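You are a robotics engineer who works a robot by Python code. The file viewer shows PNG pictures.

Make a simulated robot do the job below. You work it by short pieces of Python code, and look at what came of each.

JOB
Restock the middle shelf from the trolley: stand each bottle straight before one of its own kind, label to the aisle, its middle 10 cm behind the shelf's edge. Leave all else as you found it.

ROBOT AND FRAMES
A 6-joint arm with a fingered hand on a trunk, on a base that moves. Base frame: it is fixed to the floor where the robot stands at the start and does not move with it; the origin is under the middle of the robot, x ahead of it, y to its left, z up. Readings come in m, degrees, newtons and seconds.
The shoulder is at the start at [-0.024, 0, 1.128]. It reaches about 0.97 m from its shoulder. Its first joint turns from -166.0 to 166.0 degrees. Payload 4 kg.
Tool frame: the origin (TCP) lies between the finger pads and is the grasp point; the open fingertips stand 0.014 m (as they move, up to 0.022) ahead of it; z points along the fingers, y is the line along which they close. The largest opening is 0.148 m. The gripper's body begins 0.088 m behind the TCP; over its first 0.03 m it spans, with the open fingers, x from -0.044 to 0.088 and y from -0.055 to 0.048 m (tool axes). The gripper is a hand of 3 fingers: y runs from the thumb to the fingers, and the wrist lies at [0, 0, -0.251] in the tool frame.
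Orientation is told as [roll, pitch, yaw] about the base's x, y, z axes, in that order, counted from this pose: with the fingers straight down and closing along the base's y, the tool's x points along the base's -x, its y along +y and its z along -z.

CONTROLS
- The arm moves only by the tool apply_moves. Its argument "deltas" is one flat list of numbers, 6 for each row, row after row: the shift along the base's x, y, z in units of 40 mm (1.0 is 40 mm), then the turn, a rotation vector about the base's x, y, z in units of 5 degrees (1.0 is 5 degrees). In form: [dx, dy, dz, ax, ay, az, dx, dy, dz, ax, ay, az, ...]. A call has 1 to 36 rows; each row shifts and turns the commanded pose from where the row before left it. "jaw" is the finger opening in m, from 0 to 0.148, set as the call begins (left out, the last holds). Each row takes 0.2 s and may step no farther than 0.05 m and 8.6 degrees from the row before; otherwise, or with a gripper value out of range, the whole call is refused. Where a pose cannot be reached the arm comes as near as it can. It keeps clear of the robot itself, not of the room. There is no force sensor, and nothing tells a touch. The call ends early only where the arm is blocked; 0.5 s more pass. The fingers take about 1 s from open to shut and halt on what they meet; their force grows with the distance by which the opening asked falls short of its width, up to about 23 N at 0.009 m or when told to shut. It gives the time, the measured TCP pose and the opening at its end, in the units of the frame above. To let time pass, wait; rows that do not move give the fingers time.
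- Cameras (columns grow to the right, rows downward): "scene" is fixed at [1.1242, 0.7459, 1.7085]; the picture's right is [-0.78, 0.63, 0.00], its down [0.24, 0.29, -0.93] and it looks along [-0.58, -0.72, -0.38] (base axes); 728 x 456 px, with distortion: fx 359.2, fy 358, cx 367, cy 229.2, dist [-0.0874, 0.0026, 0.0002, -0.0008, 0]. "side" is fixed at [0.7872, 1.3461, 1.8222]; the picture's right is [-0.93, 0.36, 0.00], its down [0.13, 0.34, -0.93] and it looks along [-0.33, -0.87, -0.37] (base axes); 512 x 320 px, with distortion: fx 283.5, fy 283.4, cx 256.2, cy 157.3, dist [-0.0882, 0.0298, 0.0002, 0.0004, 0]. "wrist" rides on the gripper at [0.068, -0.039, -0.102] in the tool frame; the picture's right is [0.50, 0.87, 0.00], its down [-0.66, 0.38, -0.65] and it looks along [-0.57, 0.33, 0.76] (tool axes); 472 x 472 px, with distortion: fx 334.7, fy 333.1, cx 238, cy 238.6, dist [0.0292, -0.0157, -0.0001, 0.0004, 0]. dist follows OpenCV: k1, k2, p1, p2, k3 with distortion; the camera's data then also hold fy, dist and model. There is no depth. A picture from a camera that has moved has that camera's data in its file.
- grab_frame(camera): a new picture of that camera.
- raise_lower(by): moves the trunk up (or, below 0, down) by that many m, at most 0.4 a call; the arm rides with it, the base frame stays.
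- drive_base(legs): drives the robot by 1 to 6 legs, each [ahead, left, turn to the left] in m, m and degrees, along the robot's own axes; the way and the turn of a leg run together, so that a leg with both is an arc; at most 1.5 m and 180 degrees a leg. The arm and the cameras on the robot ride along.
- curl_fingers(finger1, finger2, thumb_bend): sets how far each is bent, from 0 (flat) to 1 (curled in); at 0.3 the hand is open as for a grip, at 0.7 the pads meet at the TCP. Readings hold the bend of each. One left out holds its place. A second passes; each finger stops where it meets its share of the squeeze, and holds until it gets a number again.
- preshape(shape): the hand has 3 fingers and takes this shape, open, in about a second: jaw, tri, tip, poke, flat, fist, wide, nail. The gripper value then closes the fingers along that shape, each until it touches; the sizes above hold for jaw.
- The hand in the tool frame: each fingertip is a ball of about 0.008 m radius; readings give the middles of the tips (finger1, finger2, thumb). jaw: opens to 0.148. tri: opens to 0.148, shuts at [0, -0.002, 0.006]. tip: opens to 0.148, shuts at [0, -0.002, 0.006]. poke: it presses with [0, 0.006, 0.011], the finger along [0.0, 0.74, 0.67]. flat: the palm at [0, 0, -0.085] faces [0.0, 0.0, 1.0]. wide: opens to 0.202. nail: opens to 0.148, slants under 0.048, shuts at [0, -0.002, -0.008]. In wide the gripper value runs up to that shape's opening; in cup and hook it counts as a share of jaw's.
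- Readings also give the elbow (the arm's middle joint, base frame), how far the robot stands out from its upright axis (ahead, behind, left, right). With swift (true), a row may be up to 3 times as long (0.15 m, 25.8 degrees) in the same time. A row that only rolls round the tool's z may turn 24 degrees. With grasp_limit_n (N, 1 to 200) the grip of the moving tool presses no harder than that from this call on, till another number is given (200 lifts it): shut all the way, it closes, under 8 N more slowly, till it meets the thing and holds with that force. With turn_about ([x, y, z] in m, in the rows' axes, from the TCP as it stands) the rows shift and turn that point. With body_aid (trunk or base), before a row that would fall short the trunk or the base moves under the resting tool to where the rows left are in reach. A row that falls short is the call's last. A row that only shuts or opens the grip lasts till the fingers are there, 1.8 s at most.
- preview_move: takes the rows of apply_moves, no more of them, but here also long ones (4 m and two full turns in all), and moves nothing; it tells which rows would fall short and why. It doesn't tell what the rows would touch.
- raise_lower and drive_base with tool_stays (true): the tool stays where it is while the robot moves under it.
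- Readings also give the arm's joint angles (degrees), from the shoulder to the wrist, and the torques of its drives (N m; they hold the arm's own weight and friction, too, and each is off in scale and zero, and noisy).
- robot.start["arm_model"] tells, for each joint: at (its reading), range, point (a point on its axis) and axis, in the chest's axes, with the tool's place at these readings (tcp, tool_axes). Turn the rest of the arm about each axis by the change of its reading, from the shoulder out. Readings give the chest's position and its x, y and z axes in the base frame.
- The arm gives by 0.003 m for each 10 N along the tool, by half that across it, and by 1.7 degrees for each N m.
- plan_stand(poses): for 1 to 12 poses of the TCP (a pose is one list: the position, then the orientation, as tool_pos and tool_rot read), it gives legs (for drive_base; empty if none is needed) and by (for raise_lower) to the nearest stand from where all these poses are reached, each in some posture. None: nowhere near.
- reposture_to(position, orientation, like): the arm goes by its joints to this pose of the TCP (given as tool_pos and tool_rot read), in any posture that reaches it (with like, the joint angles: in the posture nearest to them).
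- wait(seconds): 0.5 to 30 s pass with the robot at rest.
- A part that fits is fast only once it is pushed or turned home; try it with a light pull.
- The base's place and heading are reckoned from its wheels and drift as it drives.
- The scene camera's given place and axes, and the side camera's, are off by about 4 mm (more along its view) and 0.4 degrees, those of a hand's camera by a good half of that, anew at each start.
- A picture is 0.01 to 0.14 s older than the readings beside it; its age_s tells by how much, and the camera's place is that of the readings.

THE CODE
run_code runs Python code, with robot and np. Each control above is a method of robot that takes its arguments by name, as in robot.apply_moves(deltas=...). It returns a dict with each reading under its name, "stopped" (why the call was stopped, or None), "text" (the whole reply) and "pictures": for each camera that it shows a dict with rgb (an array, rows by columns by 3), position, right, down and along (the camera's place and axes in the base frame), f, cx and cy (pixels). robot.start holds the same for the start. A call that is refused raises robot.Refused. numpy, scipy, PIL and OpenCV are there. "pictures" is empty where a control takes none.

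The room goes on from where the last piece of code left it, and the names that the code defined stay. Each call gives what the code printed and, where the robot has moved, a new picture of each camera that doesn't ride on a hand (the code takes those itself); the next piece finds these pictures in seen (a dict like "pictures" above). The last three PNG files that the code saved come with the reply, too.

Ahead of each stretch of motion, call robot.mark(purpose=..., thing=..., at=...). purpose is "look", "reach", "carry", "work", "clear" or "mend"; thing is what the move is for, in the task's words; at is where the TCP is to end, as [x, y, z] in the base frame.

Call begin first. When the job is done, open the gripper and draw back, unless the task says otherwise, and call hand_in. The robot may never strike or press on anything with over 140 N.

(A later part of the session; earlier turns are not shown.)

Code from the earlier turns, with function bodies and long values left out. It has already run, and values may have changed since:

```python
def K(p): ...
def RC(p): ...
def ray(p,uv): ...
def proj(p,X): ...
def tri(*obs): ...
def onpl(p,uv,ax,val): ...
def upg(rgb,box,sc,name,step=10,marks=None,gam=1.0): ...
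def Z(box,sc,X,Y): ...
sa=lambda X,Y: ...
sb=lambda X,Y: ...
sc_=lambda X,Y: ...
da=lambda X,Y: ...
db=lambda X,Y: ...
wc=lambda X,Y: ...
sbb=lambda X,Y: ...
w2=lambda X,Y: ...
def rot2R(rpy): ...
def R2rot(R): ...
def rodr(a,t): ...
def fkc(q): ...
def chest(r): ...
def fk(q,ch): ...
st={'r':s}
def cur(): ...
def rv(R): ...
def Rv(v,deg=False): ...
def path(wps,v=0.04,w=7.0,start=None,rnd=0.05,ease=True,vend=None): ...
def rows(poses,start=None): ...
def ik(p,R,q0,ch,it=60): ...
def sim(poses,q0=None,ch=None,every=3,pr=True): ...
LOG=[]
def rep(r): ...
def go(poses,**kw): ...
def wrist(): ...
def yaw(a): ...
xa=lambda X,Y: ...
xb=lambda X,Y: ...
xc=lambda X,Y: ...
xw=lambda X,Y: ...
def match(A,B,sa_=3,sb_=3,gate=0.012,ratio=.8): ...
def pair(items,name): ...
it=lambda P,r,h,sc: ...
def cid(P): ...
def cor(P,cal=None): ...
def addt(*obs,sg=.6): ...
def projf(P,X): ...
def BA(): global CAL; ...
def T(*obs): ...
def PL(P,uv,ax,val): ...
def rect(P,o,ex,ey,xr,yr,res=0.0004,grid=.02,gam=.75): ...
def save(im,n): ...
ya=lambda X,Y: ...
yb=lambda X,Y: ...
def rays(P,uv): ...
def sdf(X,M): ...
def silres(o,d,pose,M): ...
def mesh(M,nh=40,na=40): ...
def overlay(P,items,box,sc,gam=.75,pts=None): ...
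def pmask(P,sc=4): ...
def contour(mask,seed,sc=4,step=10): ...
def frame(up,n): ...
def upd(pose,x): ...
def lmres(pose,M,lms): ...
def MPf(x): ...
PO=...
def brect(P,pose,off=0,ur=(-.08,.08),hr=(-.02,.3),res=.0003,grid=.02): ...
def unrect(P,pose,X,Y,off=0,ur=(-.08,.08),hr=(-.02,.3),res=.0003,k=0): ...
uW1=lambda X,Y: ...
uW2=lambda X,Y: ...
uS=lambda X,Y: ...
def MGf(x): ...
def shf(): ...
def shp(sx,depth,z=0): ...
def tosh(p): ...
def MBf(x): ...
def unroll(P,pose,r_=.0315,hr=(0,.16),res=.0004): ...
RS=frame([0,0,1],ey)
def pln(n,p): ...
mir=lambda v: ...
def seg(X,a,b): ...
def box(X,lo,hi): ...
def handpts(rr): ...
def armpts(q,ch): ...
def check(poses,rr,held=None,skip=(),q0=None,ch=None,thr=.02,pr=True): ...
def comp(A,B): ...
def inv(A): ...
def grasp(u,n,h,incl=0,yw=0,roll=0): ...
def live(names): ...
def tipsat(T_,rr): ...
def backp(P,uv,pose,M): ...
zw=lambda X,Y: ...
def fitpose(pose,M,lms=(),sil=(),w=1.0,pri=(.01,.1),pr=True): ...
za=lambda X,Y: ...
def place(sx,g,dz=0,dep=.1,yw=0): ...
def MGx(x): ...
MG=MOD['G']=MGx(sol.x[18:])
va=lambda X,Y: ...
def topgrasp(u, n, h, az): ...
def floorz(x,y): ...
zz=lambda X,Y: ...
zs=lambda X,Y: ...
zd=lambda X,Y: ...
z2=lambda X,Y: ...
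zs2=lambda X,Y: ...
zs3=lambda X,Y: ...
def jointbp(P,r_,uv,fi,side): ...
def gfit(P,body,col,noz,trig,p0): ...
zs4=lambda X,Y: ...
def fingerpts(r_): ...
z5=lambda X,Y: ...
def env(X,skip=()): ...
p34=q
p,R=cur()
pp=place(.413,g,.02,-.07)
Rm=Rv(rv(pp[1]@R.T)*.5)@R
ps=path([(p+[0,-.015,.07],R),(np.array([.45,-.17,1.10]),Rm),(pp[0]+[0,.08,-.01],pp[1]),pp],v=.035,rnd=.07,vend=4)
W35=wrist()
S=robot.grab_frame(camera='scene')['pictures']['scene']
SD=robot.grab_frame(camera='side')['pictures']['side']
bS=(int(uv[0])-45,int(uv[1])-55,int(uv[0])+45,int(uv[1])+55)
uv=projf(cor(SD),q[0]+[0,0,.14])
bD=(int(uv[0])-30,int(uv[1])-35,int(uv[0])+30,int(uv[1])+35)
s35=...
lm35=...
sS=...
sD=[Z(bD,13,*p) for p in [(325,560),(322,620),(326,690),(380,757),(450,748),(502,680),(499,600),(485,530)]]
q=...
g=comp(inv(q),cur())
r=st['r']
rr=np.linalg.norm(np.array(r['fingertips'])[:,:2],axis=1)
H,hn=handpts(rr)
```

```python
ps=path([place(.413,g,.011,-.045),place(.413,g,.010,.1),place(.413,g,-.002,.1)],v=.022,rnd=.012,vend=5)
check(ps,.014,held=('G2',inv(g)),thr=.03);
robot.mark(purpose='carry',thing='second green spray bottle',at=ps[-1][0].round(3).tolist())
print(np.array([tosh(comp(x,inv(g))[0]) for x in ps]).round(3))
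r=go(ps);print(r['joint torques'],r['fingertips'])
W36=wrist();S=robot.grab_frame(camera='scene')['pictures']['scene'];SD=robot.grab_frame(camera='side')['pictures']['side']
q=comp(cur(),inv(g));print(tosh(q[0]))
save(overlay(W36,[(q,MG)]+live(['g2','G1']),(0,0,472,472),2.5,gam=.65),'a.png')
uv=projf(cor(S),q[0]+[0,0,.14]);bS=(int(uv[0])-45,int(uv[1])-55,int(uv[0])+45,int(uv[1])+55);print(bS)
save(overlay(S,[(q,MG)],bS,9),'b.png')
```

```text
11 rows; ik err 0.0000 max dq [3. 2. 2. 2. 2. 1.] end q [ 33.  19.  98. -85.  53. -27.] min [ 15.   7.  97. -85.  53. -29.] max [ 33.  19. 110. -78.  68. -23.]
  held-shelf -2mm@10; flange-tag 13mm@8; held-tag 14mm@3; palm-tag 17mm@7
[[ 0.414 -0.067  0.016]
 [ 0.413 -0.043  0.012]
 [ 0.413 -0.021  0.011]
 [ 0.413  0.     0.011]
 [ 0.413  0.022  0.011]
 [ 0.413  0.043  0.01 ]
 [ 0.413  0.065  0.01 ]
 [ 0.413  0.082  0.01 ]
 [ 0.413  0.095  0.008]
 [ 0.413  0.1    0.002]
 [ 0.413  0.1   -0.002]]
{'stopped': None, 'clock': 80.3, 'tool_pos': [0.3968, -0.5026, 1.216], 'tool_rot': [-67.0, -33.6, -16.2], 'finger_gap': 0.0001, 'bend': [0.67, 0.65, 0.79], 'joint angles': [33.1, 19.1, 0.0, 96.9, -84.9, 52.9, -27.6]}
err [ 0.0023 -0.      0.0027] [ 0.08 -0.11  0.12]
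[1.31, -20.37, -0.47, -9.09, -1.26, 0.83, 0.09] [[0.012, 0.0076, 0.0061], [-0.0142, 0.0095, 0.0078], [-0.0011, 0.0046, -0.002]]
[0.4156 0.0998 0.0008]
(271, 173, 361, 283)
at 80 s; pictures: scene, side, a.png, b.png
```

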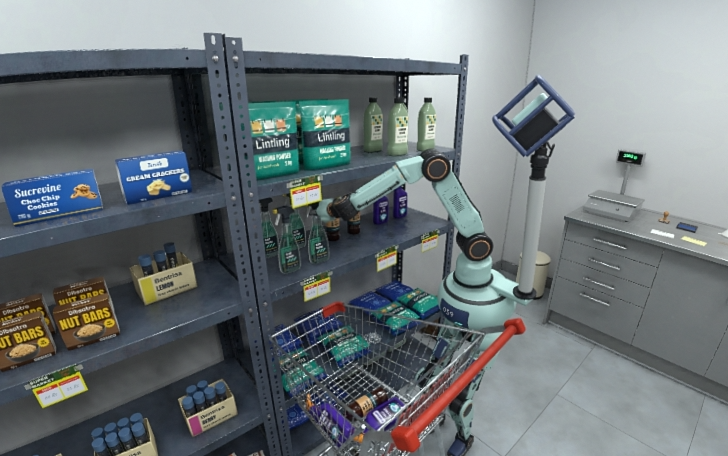

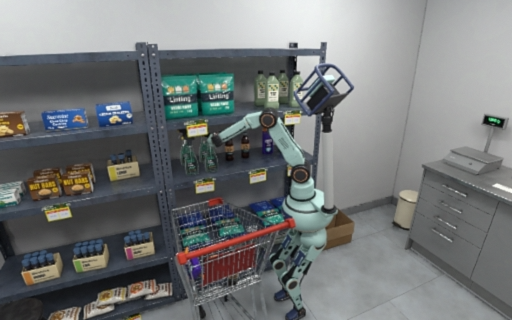

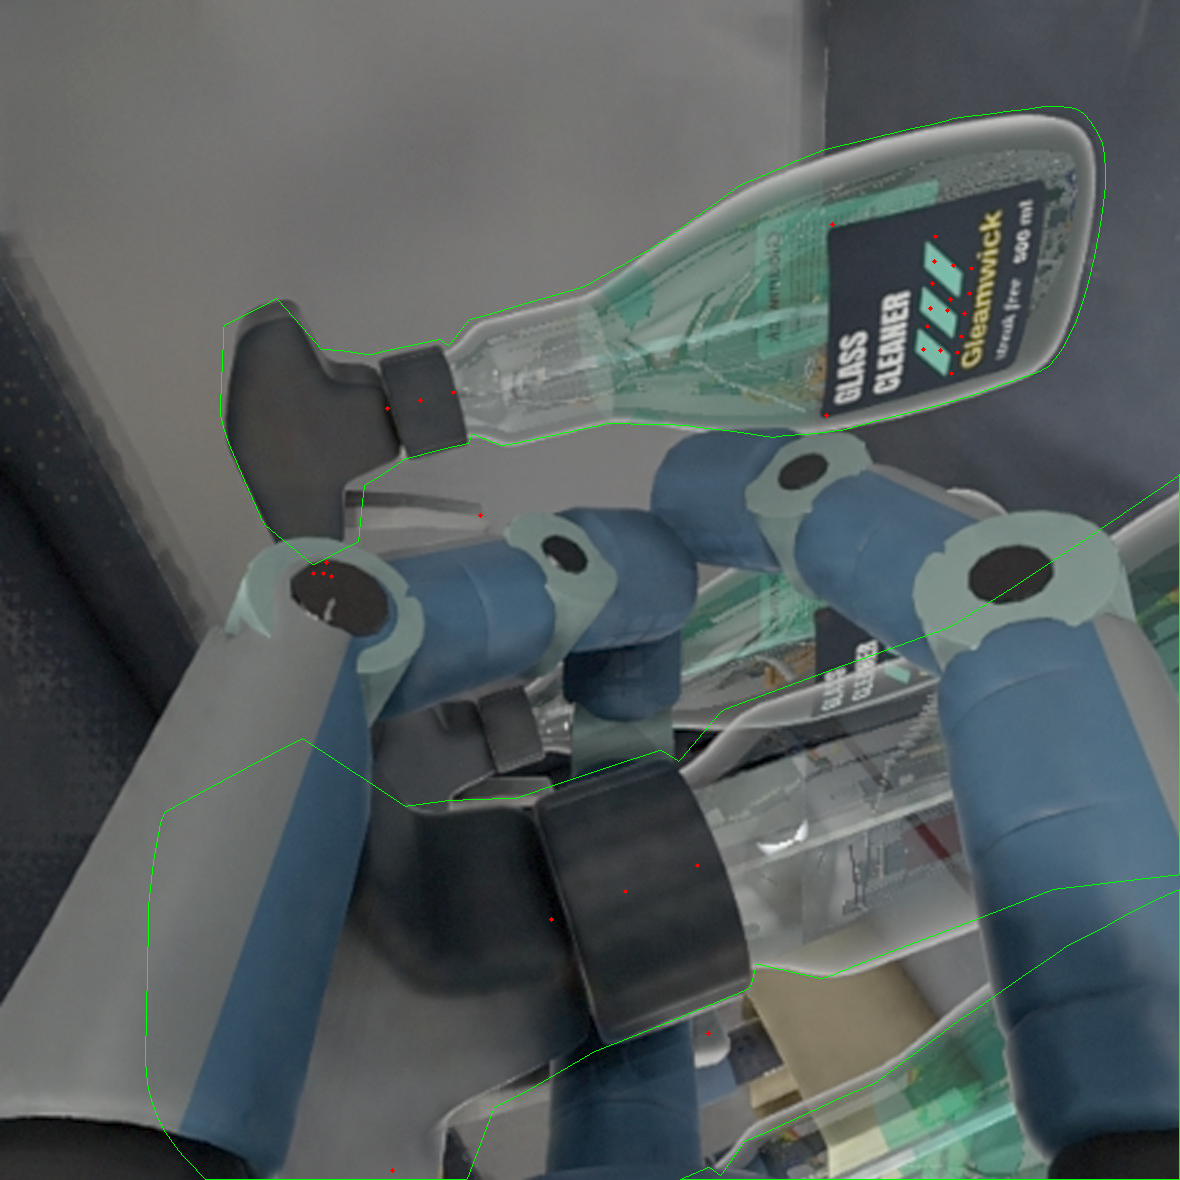

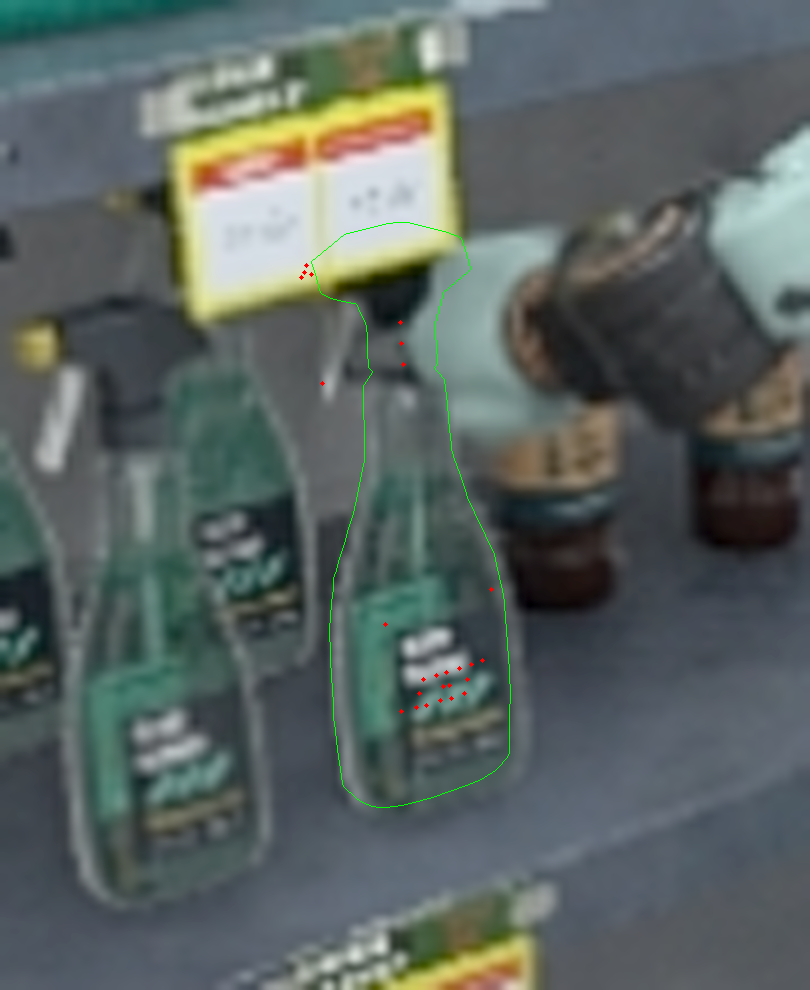

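```python
save(overlay(S,[(q,MG)]+live(['G1','g2','g1']),(255,190,345,285),10),'b.png')
uv=projf(cor(SD),q[0]+[0,0,.14]);bD=(int(uv[0])-40,int(uv[1])-35,int(uv[0])+30,int(uv[1])+35);print(bD)
save(overlay(SD,[(q,MG)]+live(['G1','g2']),bD,13),'c.png')
for x in LOG[-40:]:
    if x['tool_pos'][1]<-.25: print(x['clock'],x['tool_pos'],x['joint torques'],x['bend'],x['chest position'])
```

```text
(169, 116, 239, 186)
27.6 [0.5247, -0.2947, 1.1283] [0.44, -24.38, -0.61, -7.98, -1.8, 1.91, 0.24] [0.52, 0.33, 0.68] [-0.0526, 0.0, 1.1328]
30.1 [0.5294, -0.4629, 1.1129] [0.98, -24.07, -0.48, -7.38, -0.95, 1.28, 0.17] [0.52, 0.33, 0.68] [-0.0527, 0.0001, 1.1329]
30.5 [0.5304, -0.4635, 1.1114] [0.93, -21.24, -0.4, -5.23, -0.07, 0.34, 0.14] [0.53, 0.33, 0.68] [-0.053, 0.0003, 1.1329]
31.8 [0.5302, -0.464, 1.1088] [1.14, -22.76, -0.43, -6.49, -0.74, 0.79, 0.04] [0.33, 0.22, 0.34] [-0.0529, 0.0002, 1.1328]
77.7 [0.3896, -0.331, 1.2319] [0.47, -16.49, -0.42, -8.66, -1.78, 1.12, 0.21] [0.67, 0.65, 0.79] [-0.0526, 0.0, 1.1328]
80.3 [0.3968, -0.5026, 1.216] [1.31, -20.37, -0.47, -9.09, -1.26, 0.83, 0.09] [0.67, 0.65, 0.79] [-0.0527, 0.0, 1.1329]
at 80 s; pictures: b.png, c.png
```

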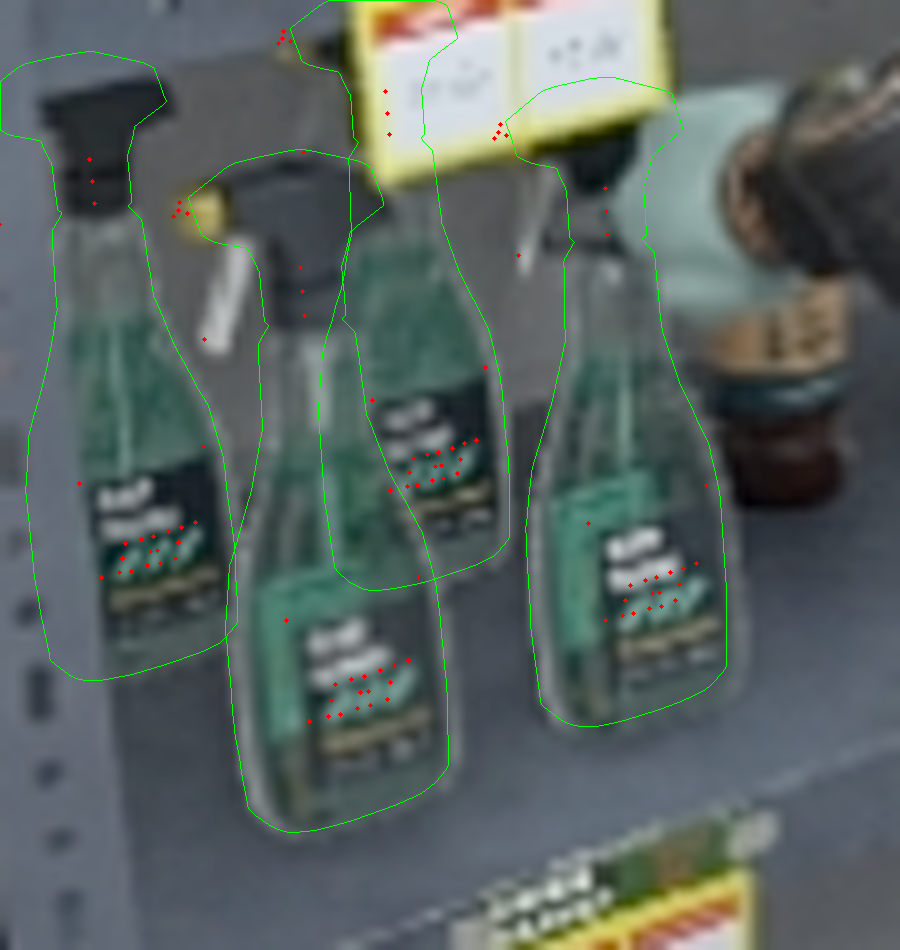

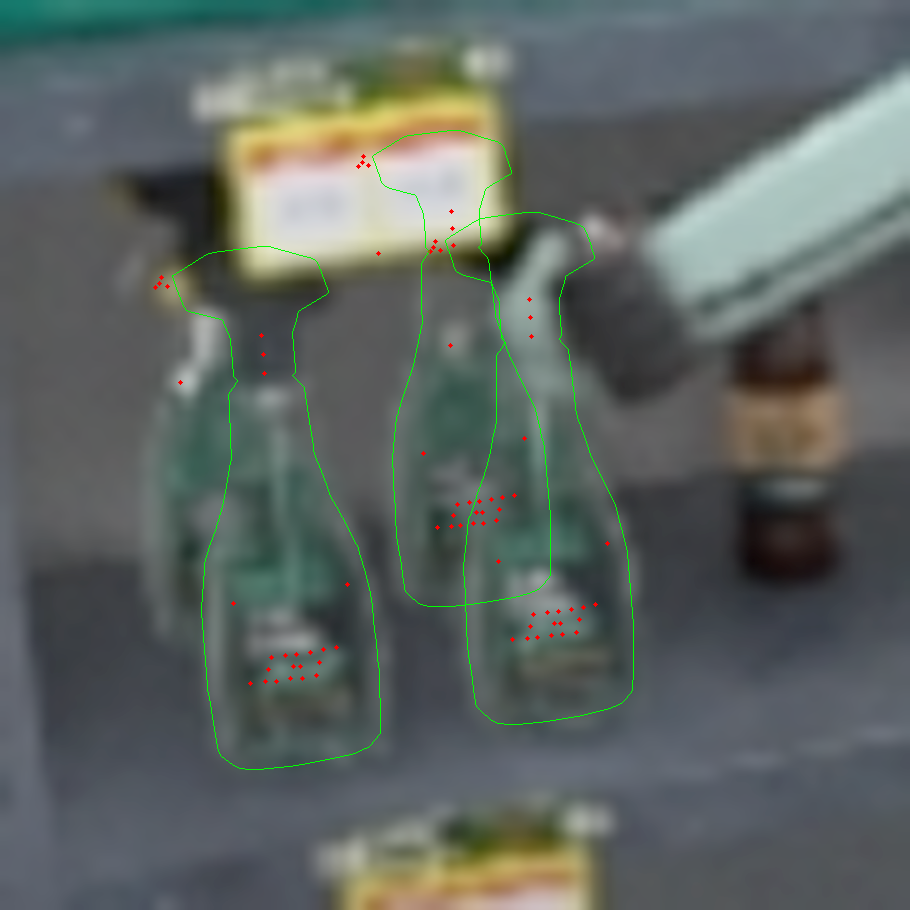

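```python
PO['G2']=(shp(.414,.097,0),RS)
p,R=cur()
r=go(path([(p+[0,-.001,-.007],R)],v=.004));print(r['joint torques'],r['fingertips'])
W37=wrist()
save(overlay(W37,[(q,MG)]+live(['g2','G1']),(0,0,472,472),2.5,gam=.65),'a.png')
```

```text
{'stopped': None, 'clock': 81.6, 'tool_pos': [0.3968, -0.5031, 1.2102], 'tool_rot': [-66.3, -34.0, -16.5], 'finger_gap': 0.0001, 'bend': [0.67, 0.65, 0.78], 'joint angles': [33.3, 19.3, 0.0, 97.2, -84.8, 52.1, -26.9]}
err [0.     0.0005 0.0012] [ 0.45 -0.55  0.09]
[1.8, -15.3, -0.52, -5.53, -0.27, 0.42, -0.04] [[0.012, 0.0076, 0.0061], [-0.0159, 0.007, 0.0076], [-0.0011, 0.0046, -0.002]]
at 82 s; pictures: scene, side, a.png
```

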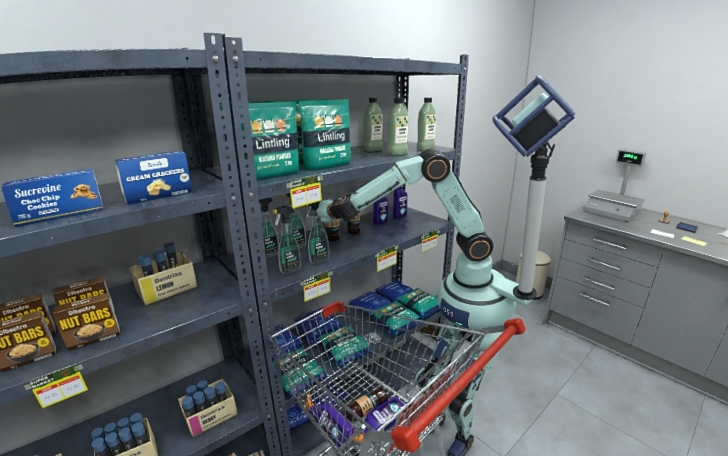

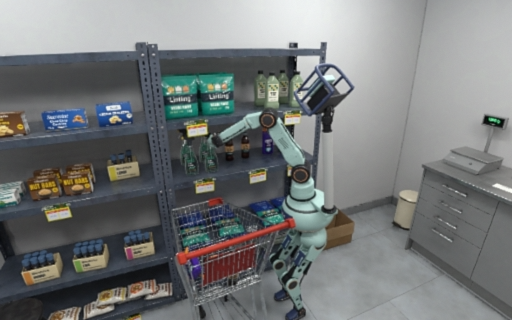

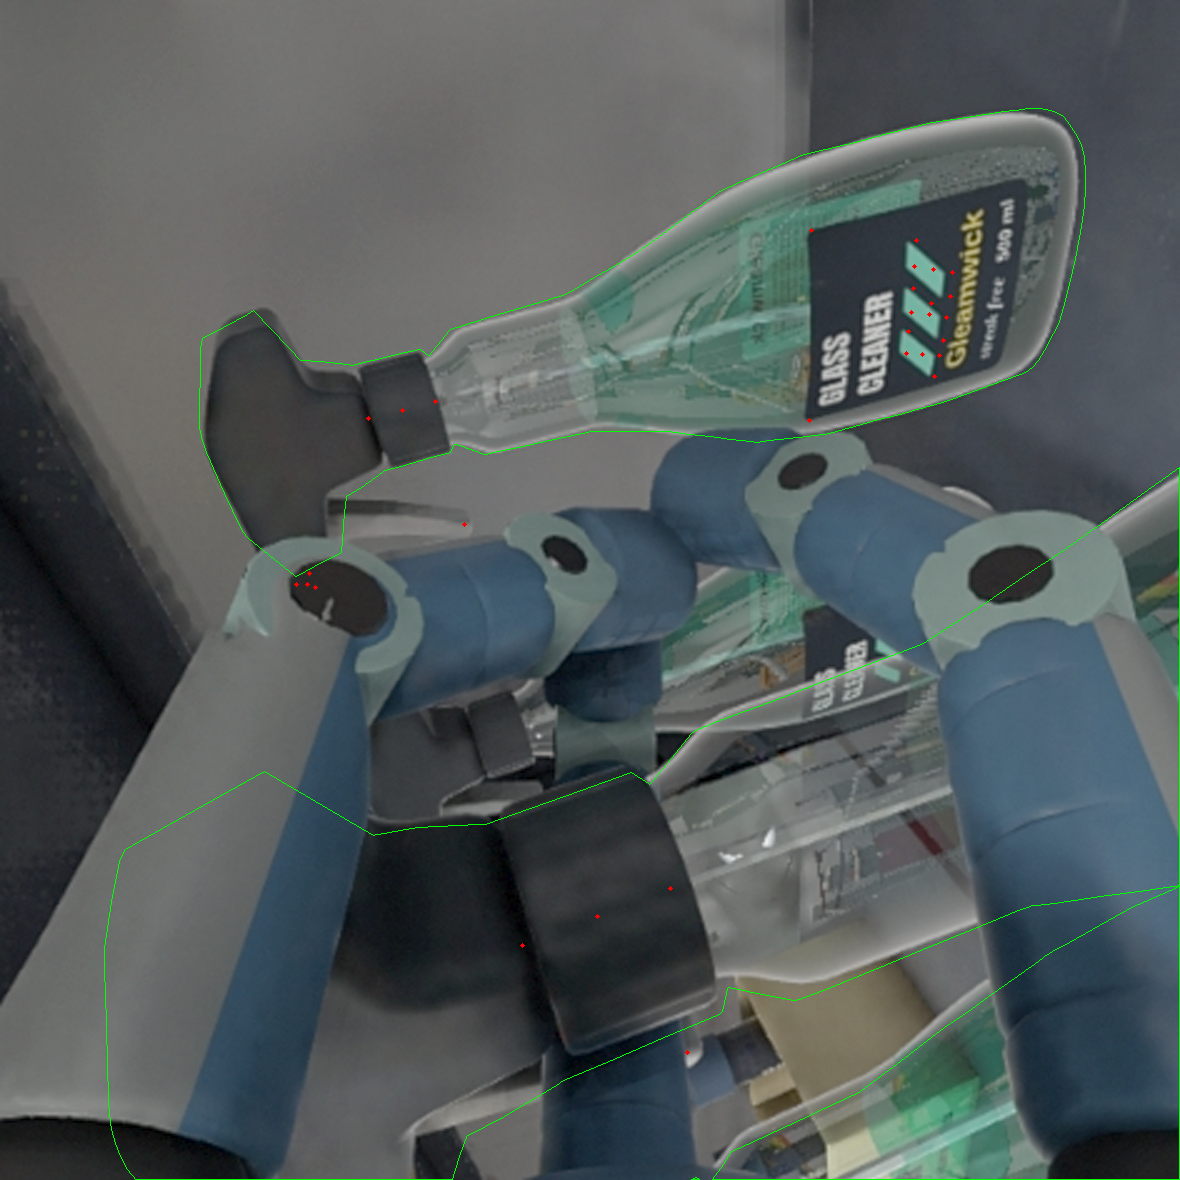

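```python
p,R=cur();p0r,R0r=p,R
robot.mark(purpose='clear',thing='second green spray bottle',at=(p+RS@[.010,-.15,.045]).round(3).tolist())
ps=[(p+RS@np.array([.011,-.010,0.001])*f,R) for f in (.2,.55,.85,1)]
r=go(ps,jaw=.098);print(r['joint torques'],r['fingertips'])
W38=wrist()
save(overlay(W38,live(['G2','g2']),(0,0,472,472),2.5,gam=.65),'a.png')
S=seen['scene'];S=robot.grab_frame(camera='scene')['pictures']['scene'];save(overlay(S,live(['G2']),(255,190,345,285),10),'b.png')
```

```text
{'stopped': None, 'clock': 82.9, 'tool_pos': [0.3836, -0.4947, 1.2069], 'tool_rot': [-67.2, -33.3, -16.1], 'finger_gap': 0.1011, 'bend': [0.44, 0.31, 0.44], 'joint angles': [33.0, 17.7, 0.0, 100.7, -86.7, 52.9, -24.9]}
err [-0.0019 -0.0012 -0.0043] [-0.52  0.88 -0.1 ]
[0.82, -19.15, -0.4, -9.51, -1.29, 0.89, 0.34] [[0.049, 0.028, 0.006], [-0.0679, 0.0418, -0.0009], [-0.0005, -0.0543, 0.0061]]
at 83 s; pictures: scene, side, a.png, b.png
```

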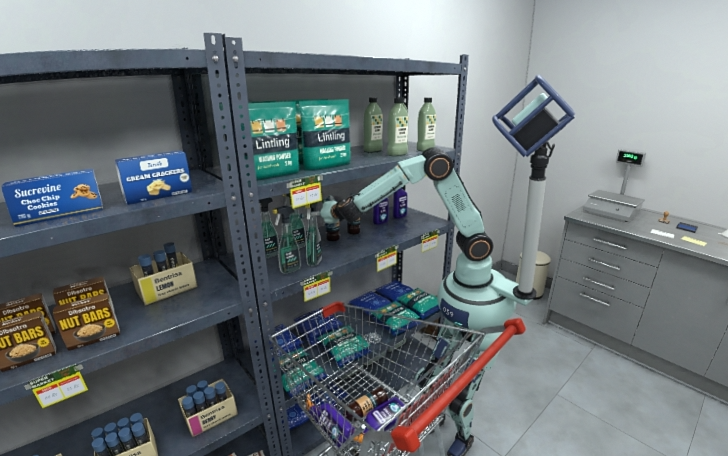

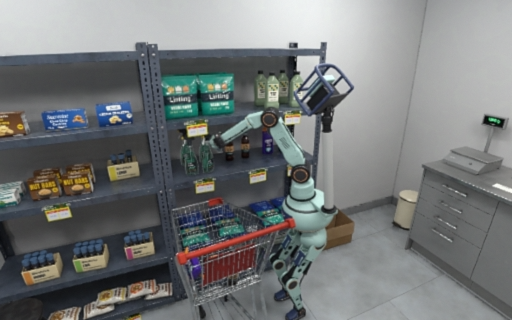

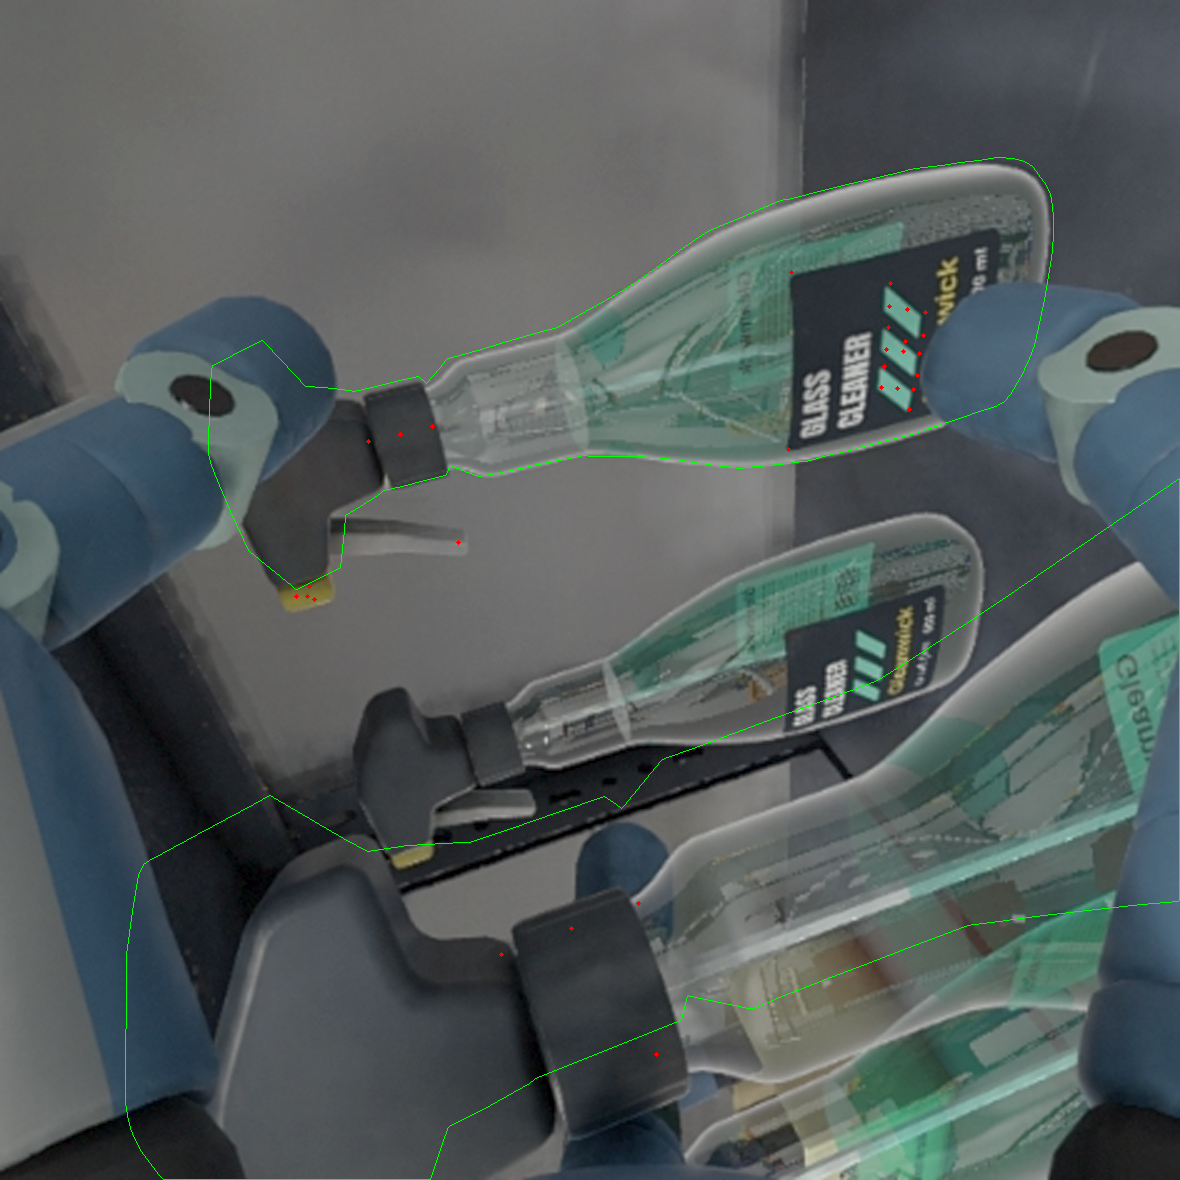

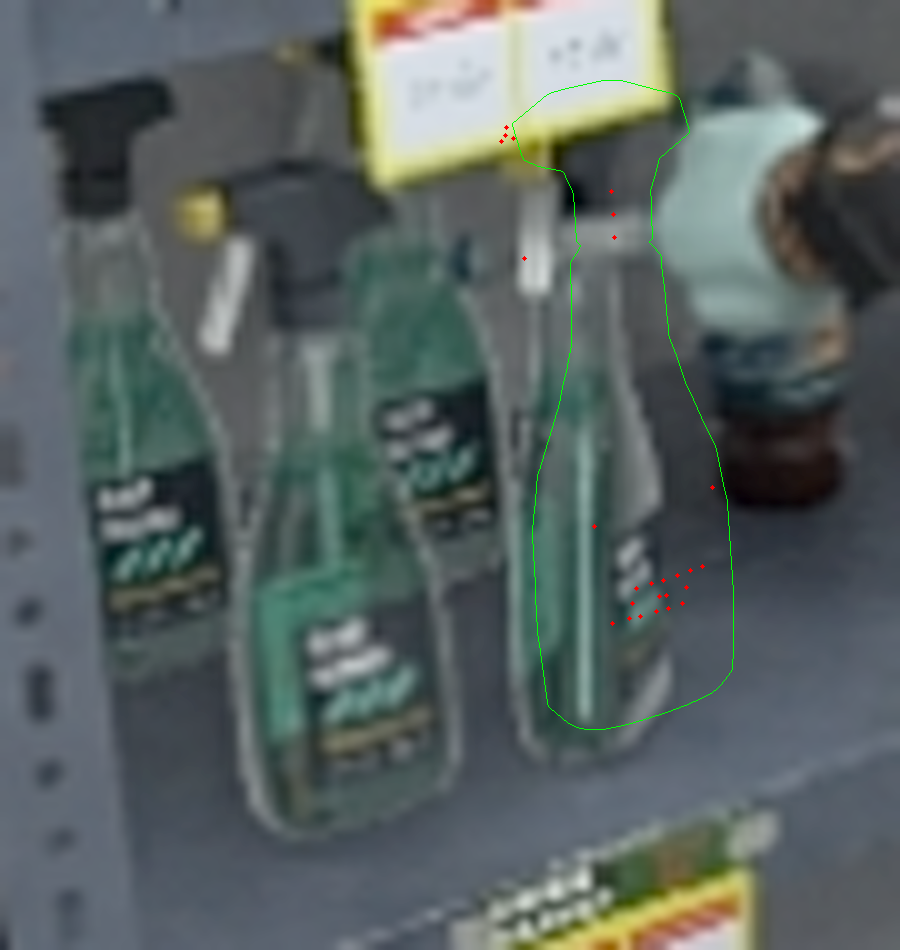

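```python
SD=robot.grab_frame(camera='side')['pictures']['side']
upg(W38['rgb'],(0,200,472,472),2.5,'a.png',step=0,gam=.6)
upg(S['rgb'],(290,190,345,275),12,'b.png',step=10,gam=.7)
upg(SD['rgb'],(185,120,235,180),16,'c.png',step=10,gam=.7)
print(st['r']['text'])
```

```text
clock: 82.9
tool_pos: [0.3836, -0.4947, 1.2069]
tool_rot: [-67.2, -33.3, -16.1]
finger_gap: 0.1011
shape: jaw
bend: [0.44, 0.31, 0.44]
fingertips: [[0.049, 0.028, 0.006], [-0.0679, 0.0418, -0.0009], [-0.0005, -0.0543, 0.0061]]
joint angles: [33.0, 17.7, 0.0, 100.7, -86.7, 52.9, -24.9]
joint torques: [0.82, -19.15, -0.4, -9.51, -1.29, 0.89, 0.34]
elbow: [0.1466, -0.0835, 1.4531]
joints allow a turn about the tool's z of: [190.0, -140.0]
trunk travel left (down, up): [-0.277, 0.04]
robot x, y, heading: [-0.0008, -0.0033, 0.0]
stands out: [0.48, 0.276, 0.335, 0.525]
chest position: [-0.0526, -0.0001, 1.1328]
chest axes: [[0.9915, 0.0, -0.1302], [0.0, 1.0, 0.0003], [0.1302, -0.0003, 0.9915]]
at 83 s; pictures: a.png, b.png, c.png
```

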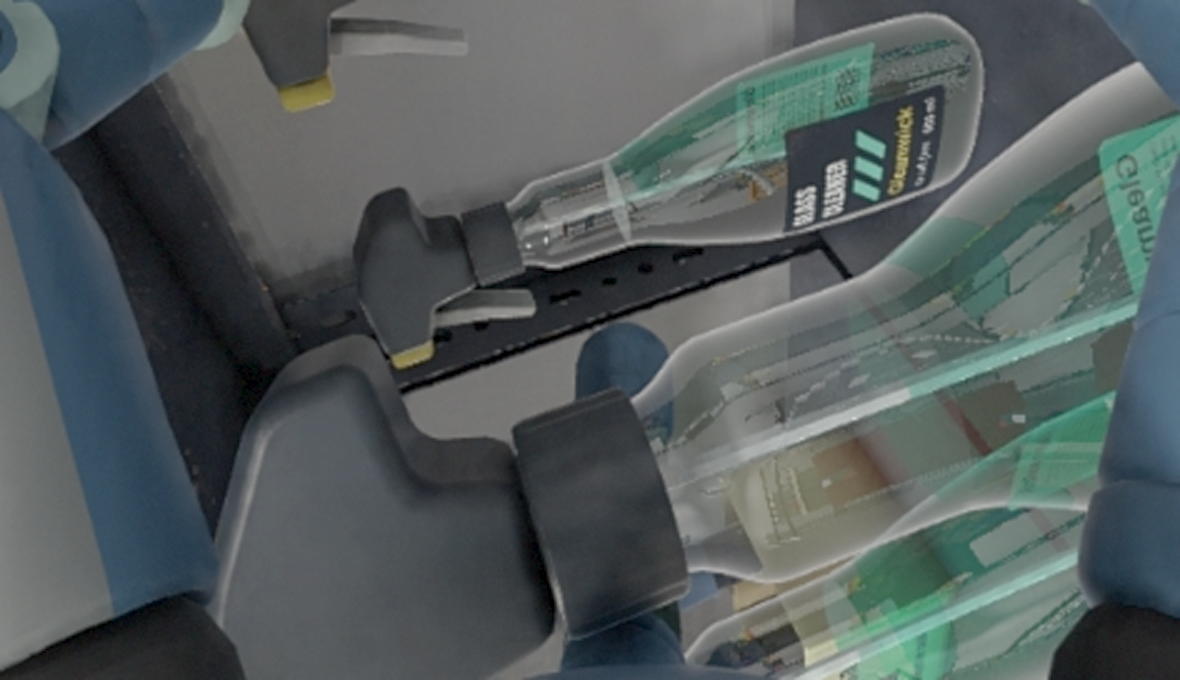

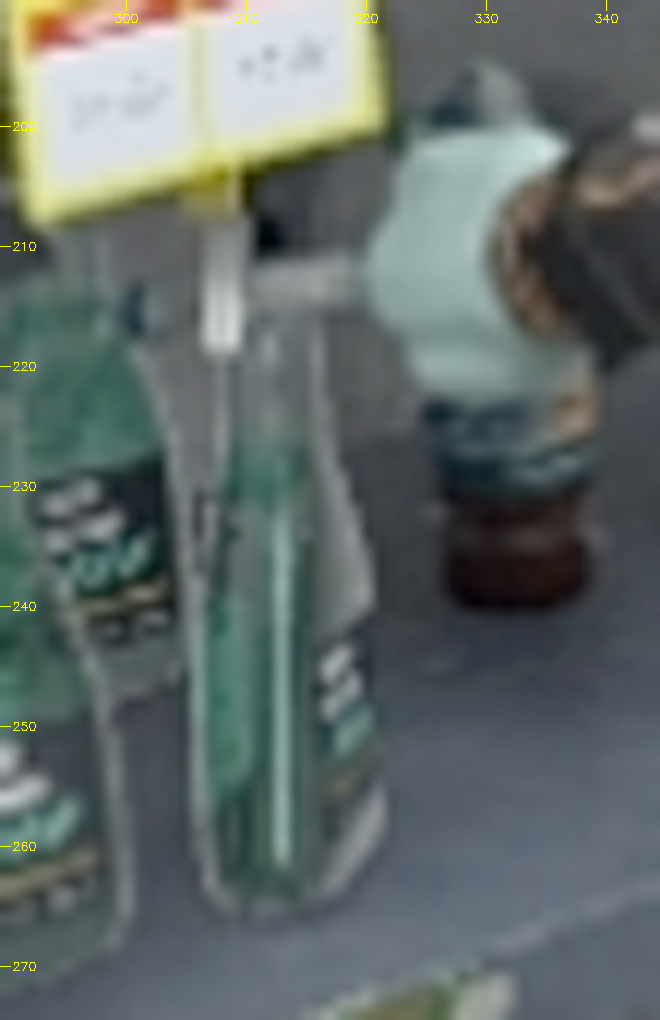

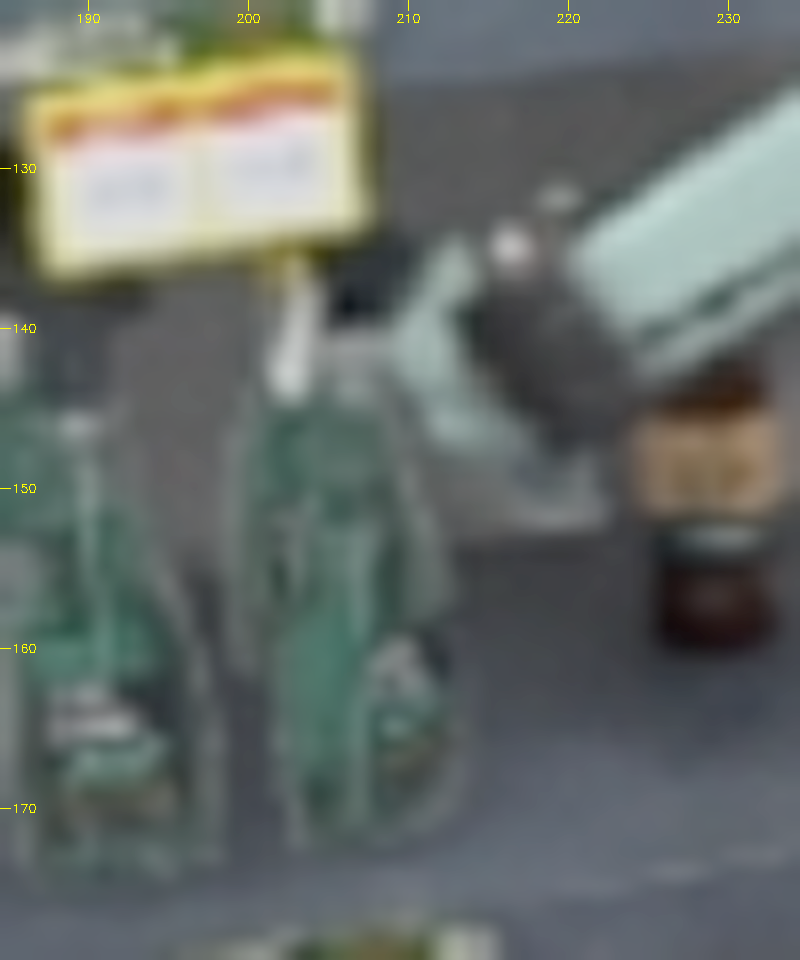

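```python
zb=lambda X,Y:Z((0,200),2.5,X,Y)
s38=[zb(*p) for p in [(650,385),(685,345),(740,320),(800,302),(860,277),(910,240),(970,180),(1040,125),(1130,67),(720,575),(780,582),(840,560),(900,527),(960,508),(1030,507),(1080,511),(520,423),(570,404),(620,388),(580,638),(630,616),(685,592)]]
bS=(290,190);bD=(185,120)
lm38=[('trig',S,Z(bS,12,222,335)),('trig',SD,Z(bD,16,290,385)),('s2',S,Z(bS,12,350,735)),('s2',SD,Z(bD,16,408,712)),('nozc',S,Z(bS,12,212,182))]
sS=[Z(bS,12,*p) for p in [(192,650),(192,760),(202,870),(260,918),(330,898),(384,830),(380,700),(370,570),(345,480),(322,400)]]
sD=[Z(bD,16,*p) for p in [(277,700),(287,820),(340,853),(430,825),(466,740),(455,600)]]
q=(PO['G2'][0]+[.02,.01,0],Rv([0,0,40],True)@RS)
for k in range(3):
    q=fitpose(q,MG,lms=lm38,sil=[(W38,s38,1.),(S,sS,.3),(SD,sD,.15)],w=.3,pri=(.05,1),pr=k==2)
az=lambda q:np.degrees(np.arctan2(-q[1][1,1],-q[1][0,1])).round(1)
print(q[0].round(4),tosh(q[0]),q[1][:,2].round(3),az(q))
save(overlay(W38,[(q,MG)],(0,0,472,472),2.0,gam=.65),'a.png')
save(overlay(S,[(q,MG)],(290,190,345,275),10),'b.png')
p38=q;g=comp(inv(q),cur());print(g)
def fcon(q,M=MG,r=None):
    r=r or st['r'];g=comp(inv(q),cur());rr=np.linalg.norm(np.array(r['fingertips'])[:,:2],axis=1);H,hn=handpts(rr)
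    for h,n in zip(H,hn):
        X=g[1]@h[:3]+g[0];d=sdf(X[None],M)[0]-h[3]
        if d<.03:print(n,h[:3].round(3),X.round(3),d.round(4))
fcon(q)
```

```text
shift [-0. -0. -0.] turn [-0.  0.  0.] rms 0.72
[ 0.4415 -0.4586  1.0074] [ 0.4384  0.0964 -0.0016] [-0.02 -0.    1.  ] 123.1
(array([0.0649, 0.0009, 0.2006]), array([[ 0.5555, -0.6109,  0.564 ],
       [-0.6385,  0.1211,  0.7601],
       [-0.5327, -0.7824, -0.3228]]))
f1 [-0.028  0.016 -0.085] [-0.008 -0.044  0.23 ] 0.0204
f1 [-0.034  0.02  -0.076] [-0.009 -0.033  0.228] 0.0097
f1 [-0.04   0.023 -0.067] [-0.009 -0.022  0.226] -0.0005
f1 [-0.046  0.027 -0.059] [-0.01  -0.011  0.223] -0.0096
f1 [-0.052  0.03  -0.05 ] [-0.011  0.     0.221] -0.0138
f1 [-0.058  0.034 -0.041] [-0.011  0.011  0.219] -0.0087
f1 [-0.061  0.035 -0.031] [-0.008  0.02   0.216] -0.0024
f1 [-0.064  0.037 -0.022] [-0.006  0.03   0.213] 0.0058
f1 [-0.067  0.039 -0.012] [-0.003  0.039  0.21 ] 0.0149
f1 [-0.068  0.039 -0.003] [0.002 0.047 0.207] 0.0246
palm [-0.031  0.018 -0.1  ] [-0.02  -0.053  0.235] 0.0274
palm [-0.036  0.    -0.1  ] [-0.012 -0.052  0.252] 0.0258
at 83 s; pictures: a.png, b.png
```

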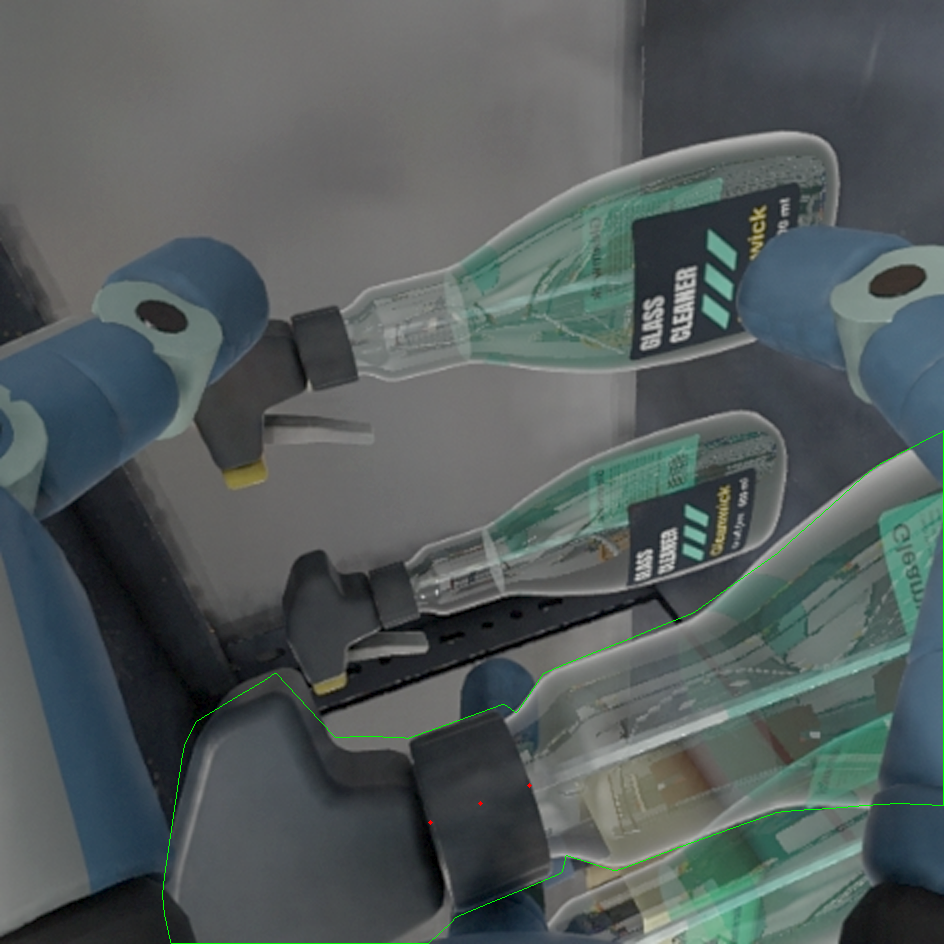

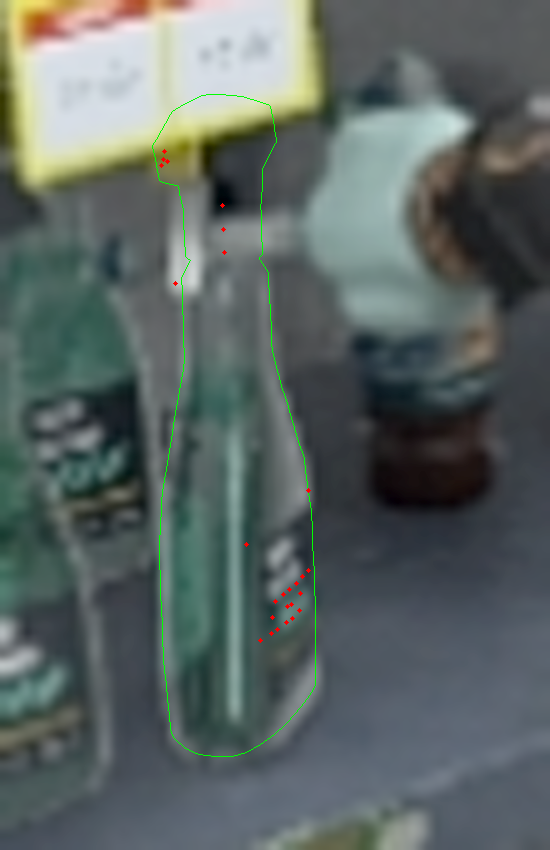

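```python
A_=place(.413,g,0.0,.1,4)
print(A_[0],R2rot(A_[1]),cur()[0])
psA=path([A_],v=.012,w=5)
rr=np.linalg.norm(np.array(st['r']['fingertips'])[:,:2],axis=1)
qsA,_=check(psA,rr,held=('G2',inv(g)),thr=.03)
B_=(A_[0]+RS@[-.004,.002,-.033],A_[1]);C_=(B_[0]+RS@[-.085,-.125,.02],B_[1])
PO['G2']=comp(A_,inv(g))
check(path([B_,C_],start=A_,v=.01,rnd=.002),rr,q0=qsA[-1],thr=.03);
```

```text
[ 0.3518 -0.4707  1.2096] [-67.5821 -32.1856 -42.9684] [ 0.3836 -0.4947  1.2069]
7 rows; ik err 0.0000 max dq [1. 2. 3. 3. 5. 1.] end q [ 30.  27.  84. -69.  81. -29.] min [ 30.  18.  84. -85.  55. -29.] max [ 33.  27. 100. -69.  81. -25.]
  held-shelf -2mm@0; flange-tag 9mm@6; palm-tag 27mm@6
20 rows; ik err 0.0000 max dq [1. 1. 1. 0. 1. 1.] end q [ 14.  32.  76. -64.  95. -26.] min [ 14.  28.  76. -70.  80. -29.] max [ 30.  32.  85. -64.  95. -26.]
  f1-G2 -15mm@2; f1-G2trig 10mm@7; flange-tag 13mm@0; palm-G2 23mm@2; palm-tag 30mm@0; f0-G2 30mm@4
at 83 s; pictures: none, as the robot has not moved
```

```python
robot.mark(purpose='mend',thing='second green spray bottle',at=A_[0].round(3).tolist())
r=go(psA);print(r['joint torques'],r['fingertips'])
q=comp(cur(),inv(g))
W39=wrist();S=robot.grab_frame(camera='scene')['pictures']['scene'];SD=robot.grab_frame(camera='side')['pictures']['side']
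save(overlay(W39,[(q,MG)]+live(['g2']),(0,0,472,472),2.5,gam=.65),'a.png')
save(overlay(S,[(q,MG)],(290,190,345,275),12),'b.png');save(overlay(SD,[(q,MG)],(185,120,235,180),16),'c.png')
```

```text
{'stopped': None, 'clock': 84.9, 'tool_pos': [0.3534, -0.4701, 1.2105], 'tool_rot': [-67.2, -32.6, -43.2], 'finger_gap': 0.1008, 'bend': [0.43, 0.42, 0.43], 'joint angles': [29.4, 27.0, 0.0, 84.0, -69.1, 80.7, -29.3]}
err [0.0016 0.0006 0.0009] [-0.05 -0.52 -0.03]
[1.33, -18.8, -0.39, -7.08, -0.85, 0.69, 0.04] [[0.0496, 0.0296, 0.0063], [-0.0518, 0.0308, 0.0059], [-0.0004, -0.0568, 0.0068]]
at 85 s; pictures: scene, side, a.png, b.png, c.png
```

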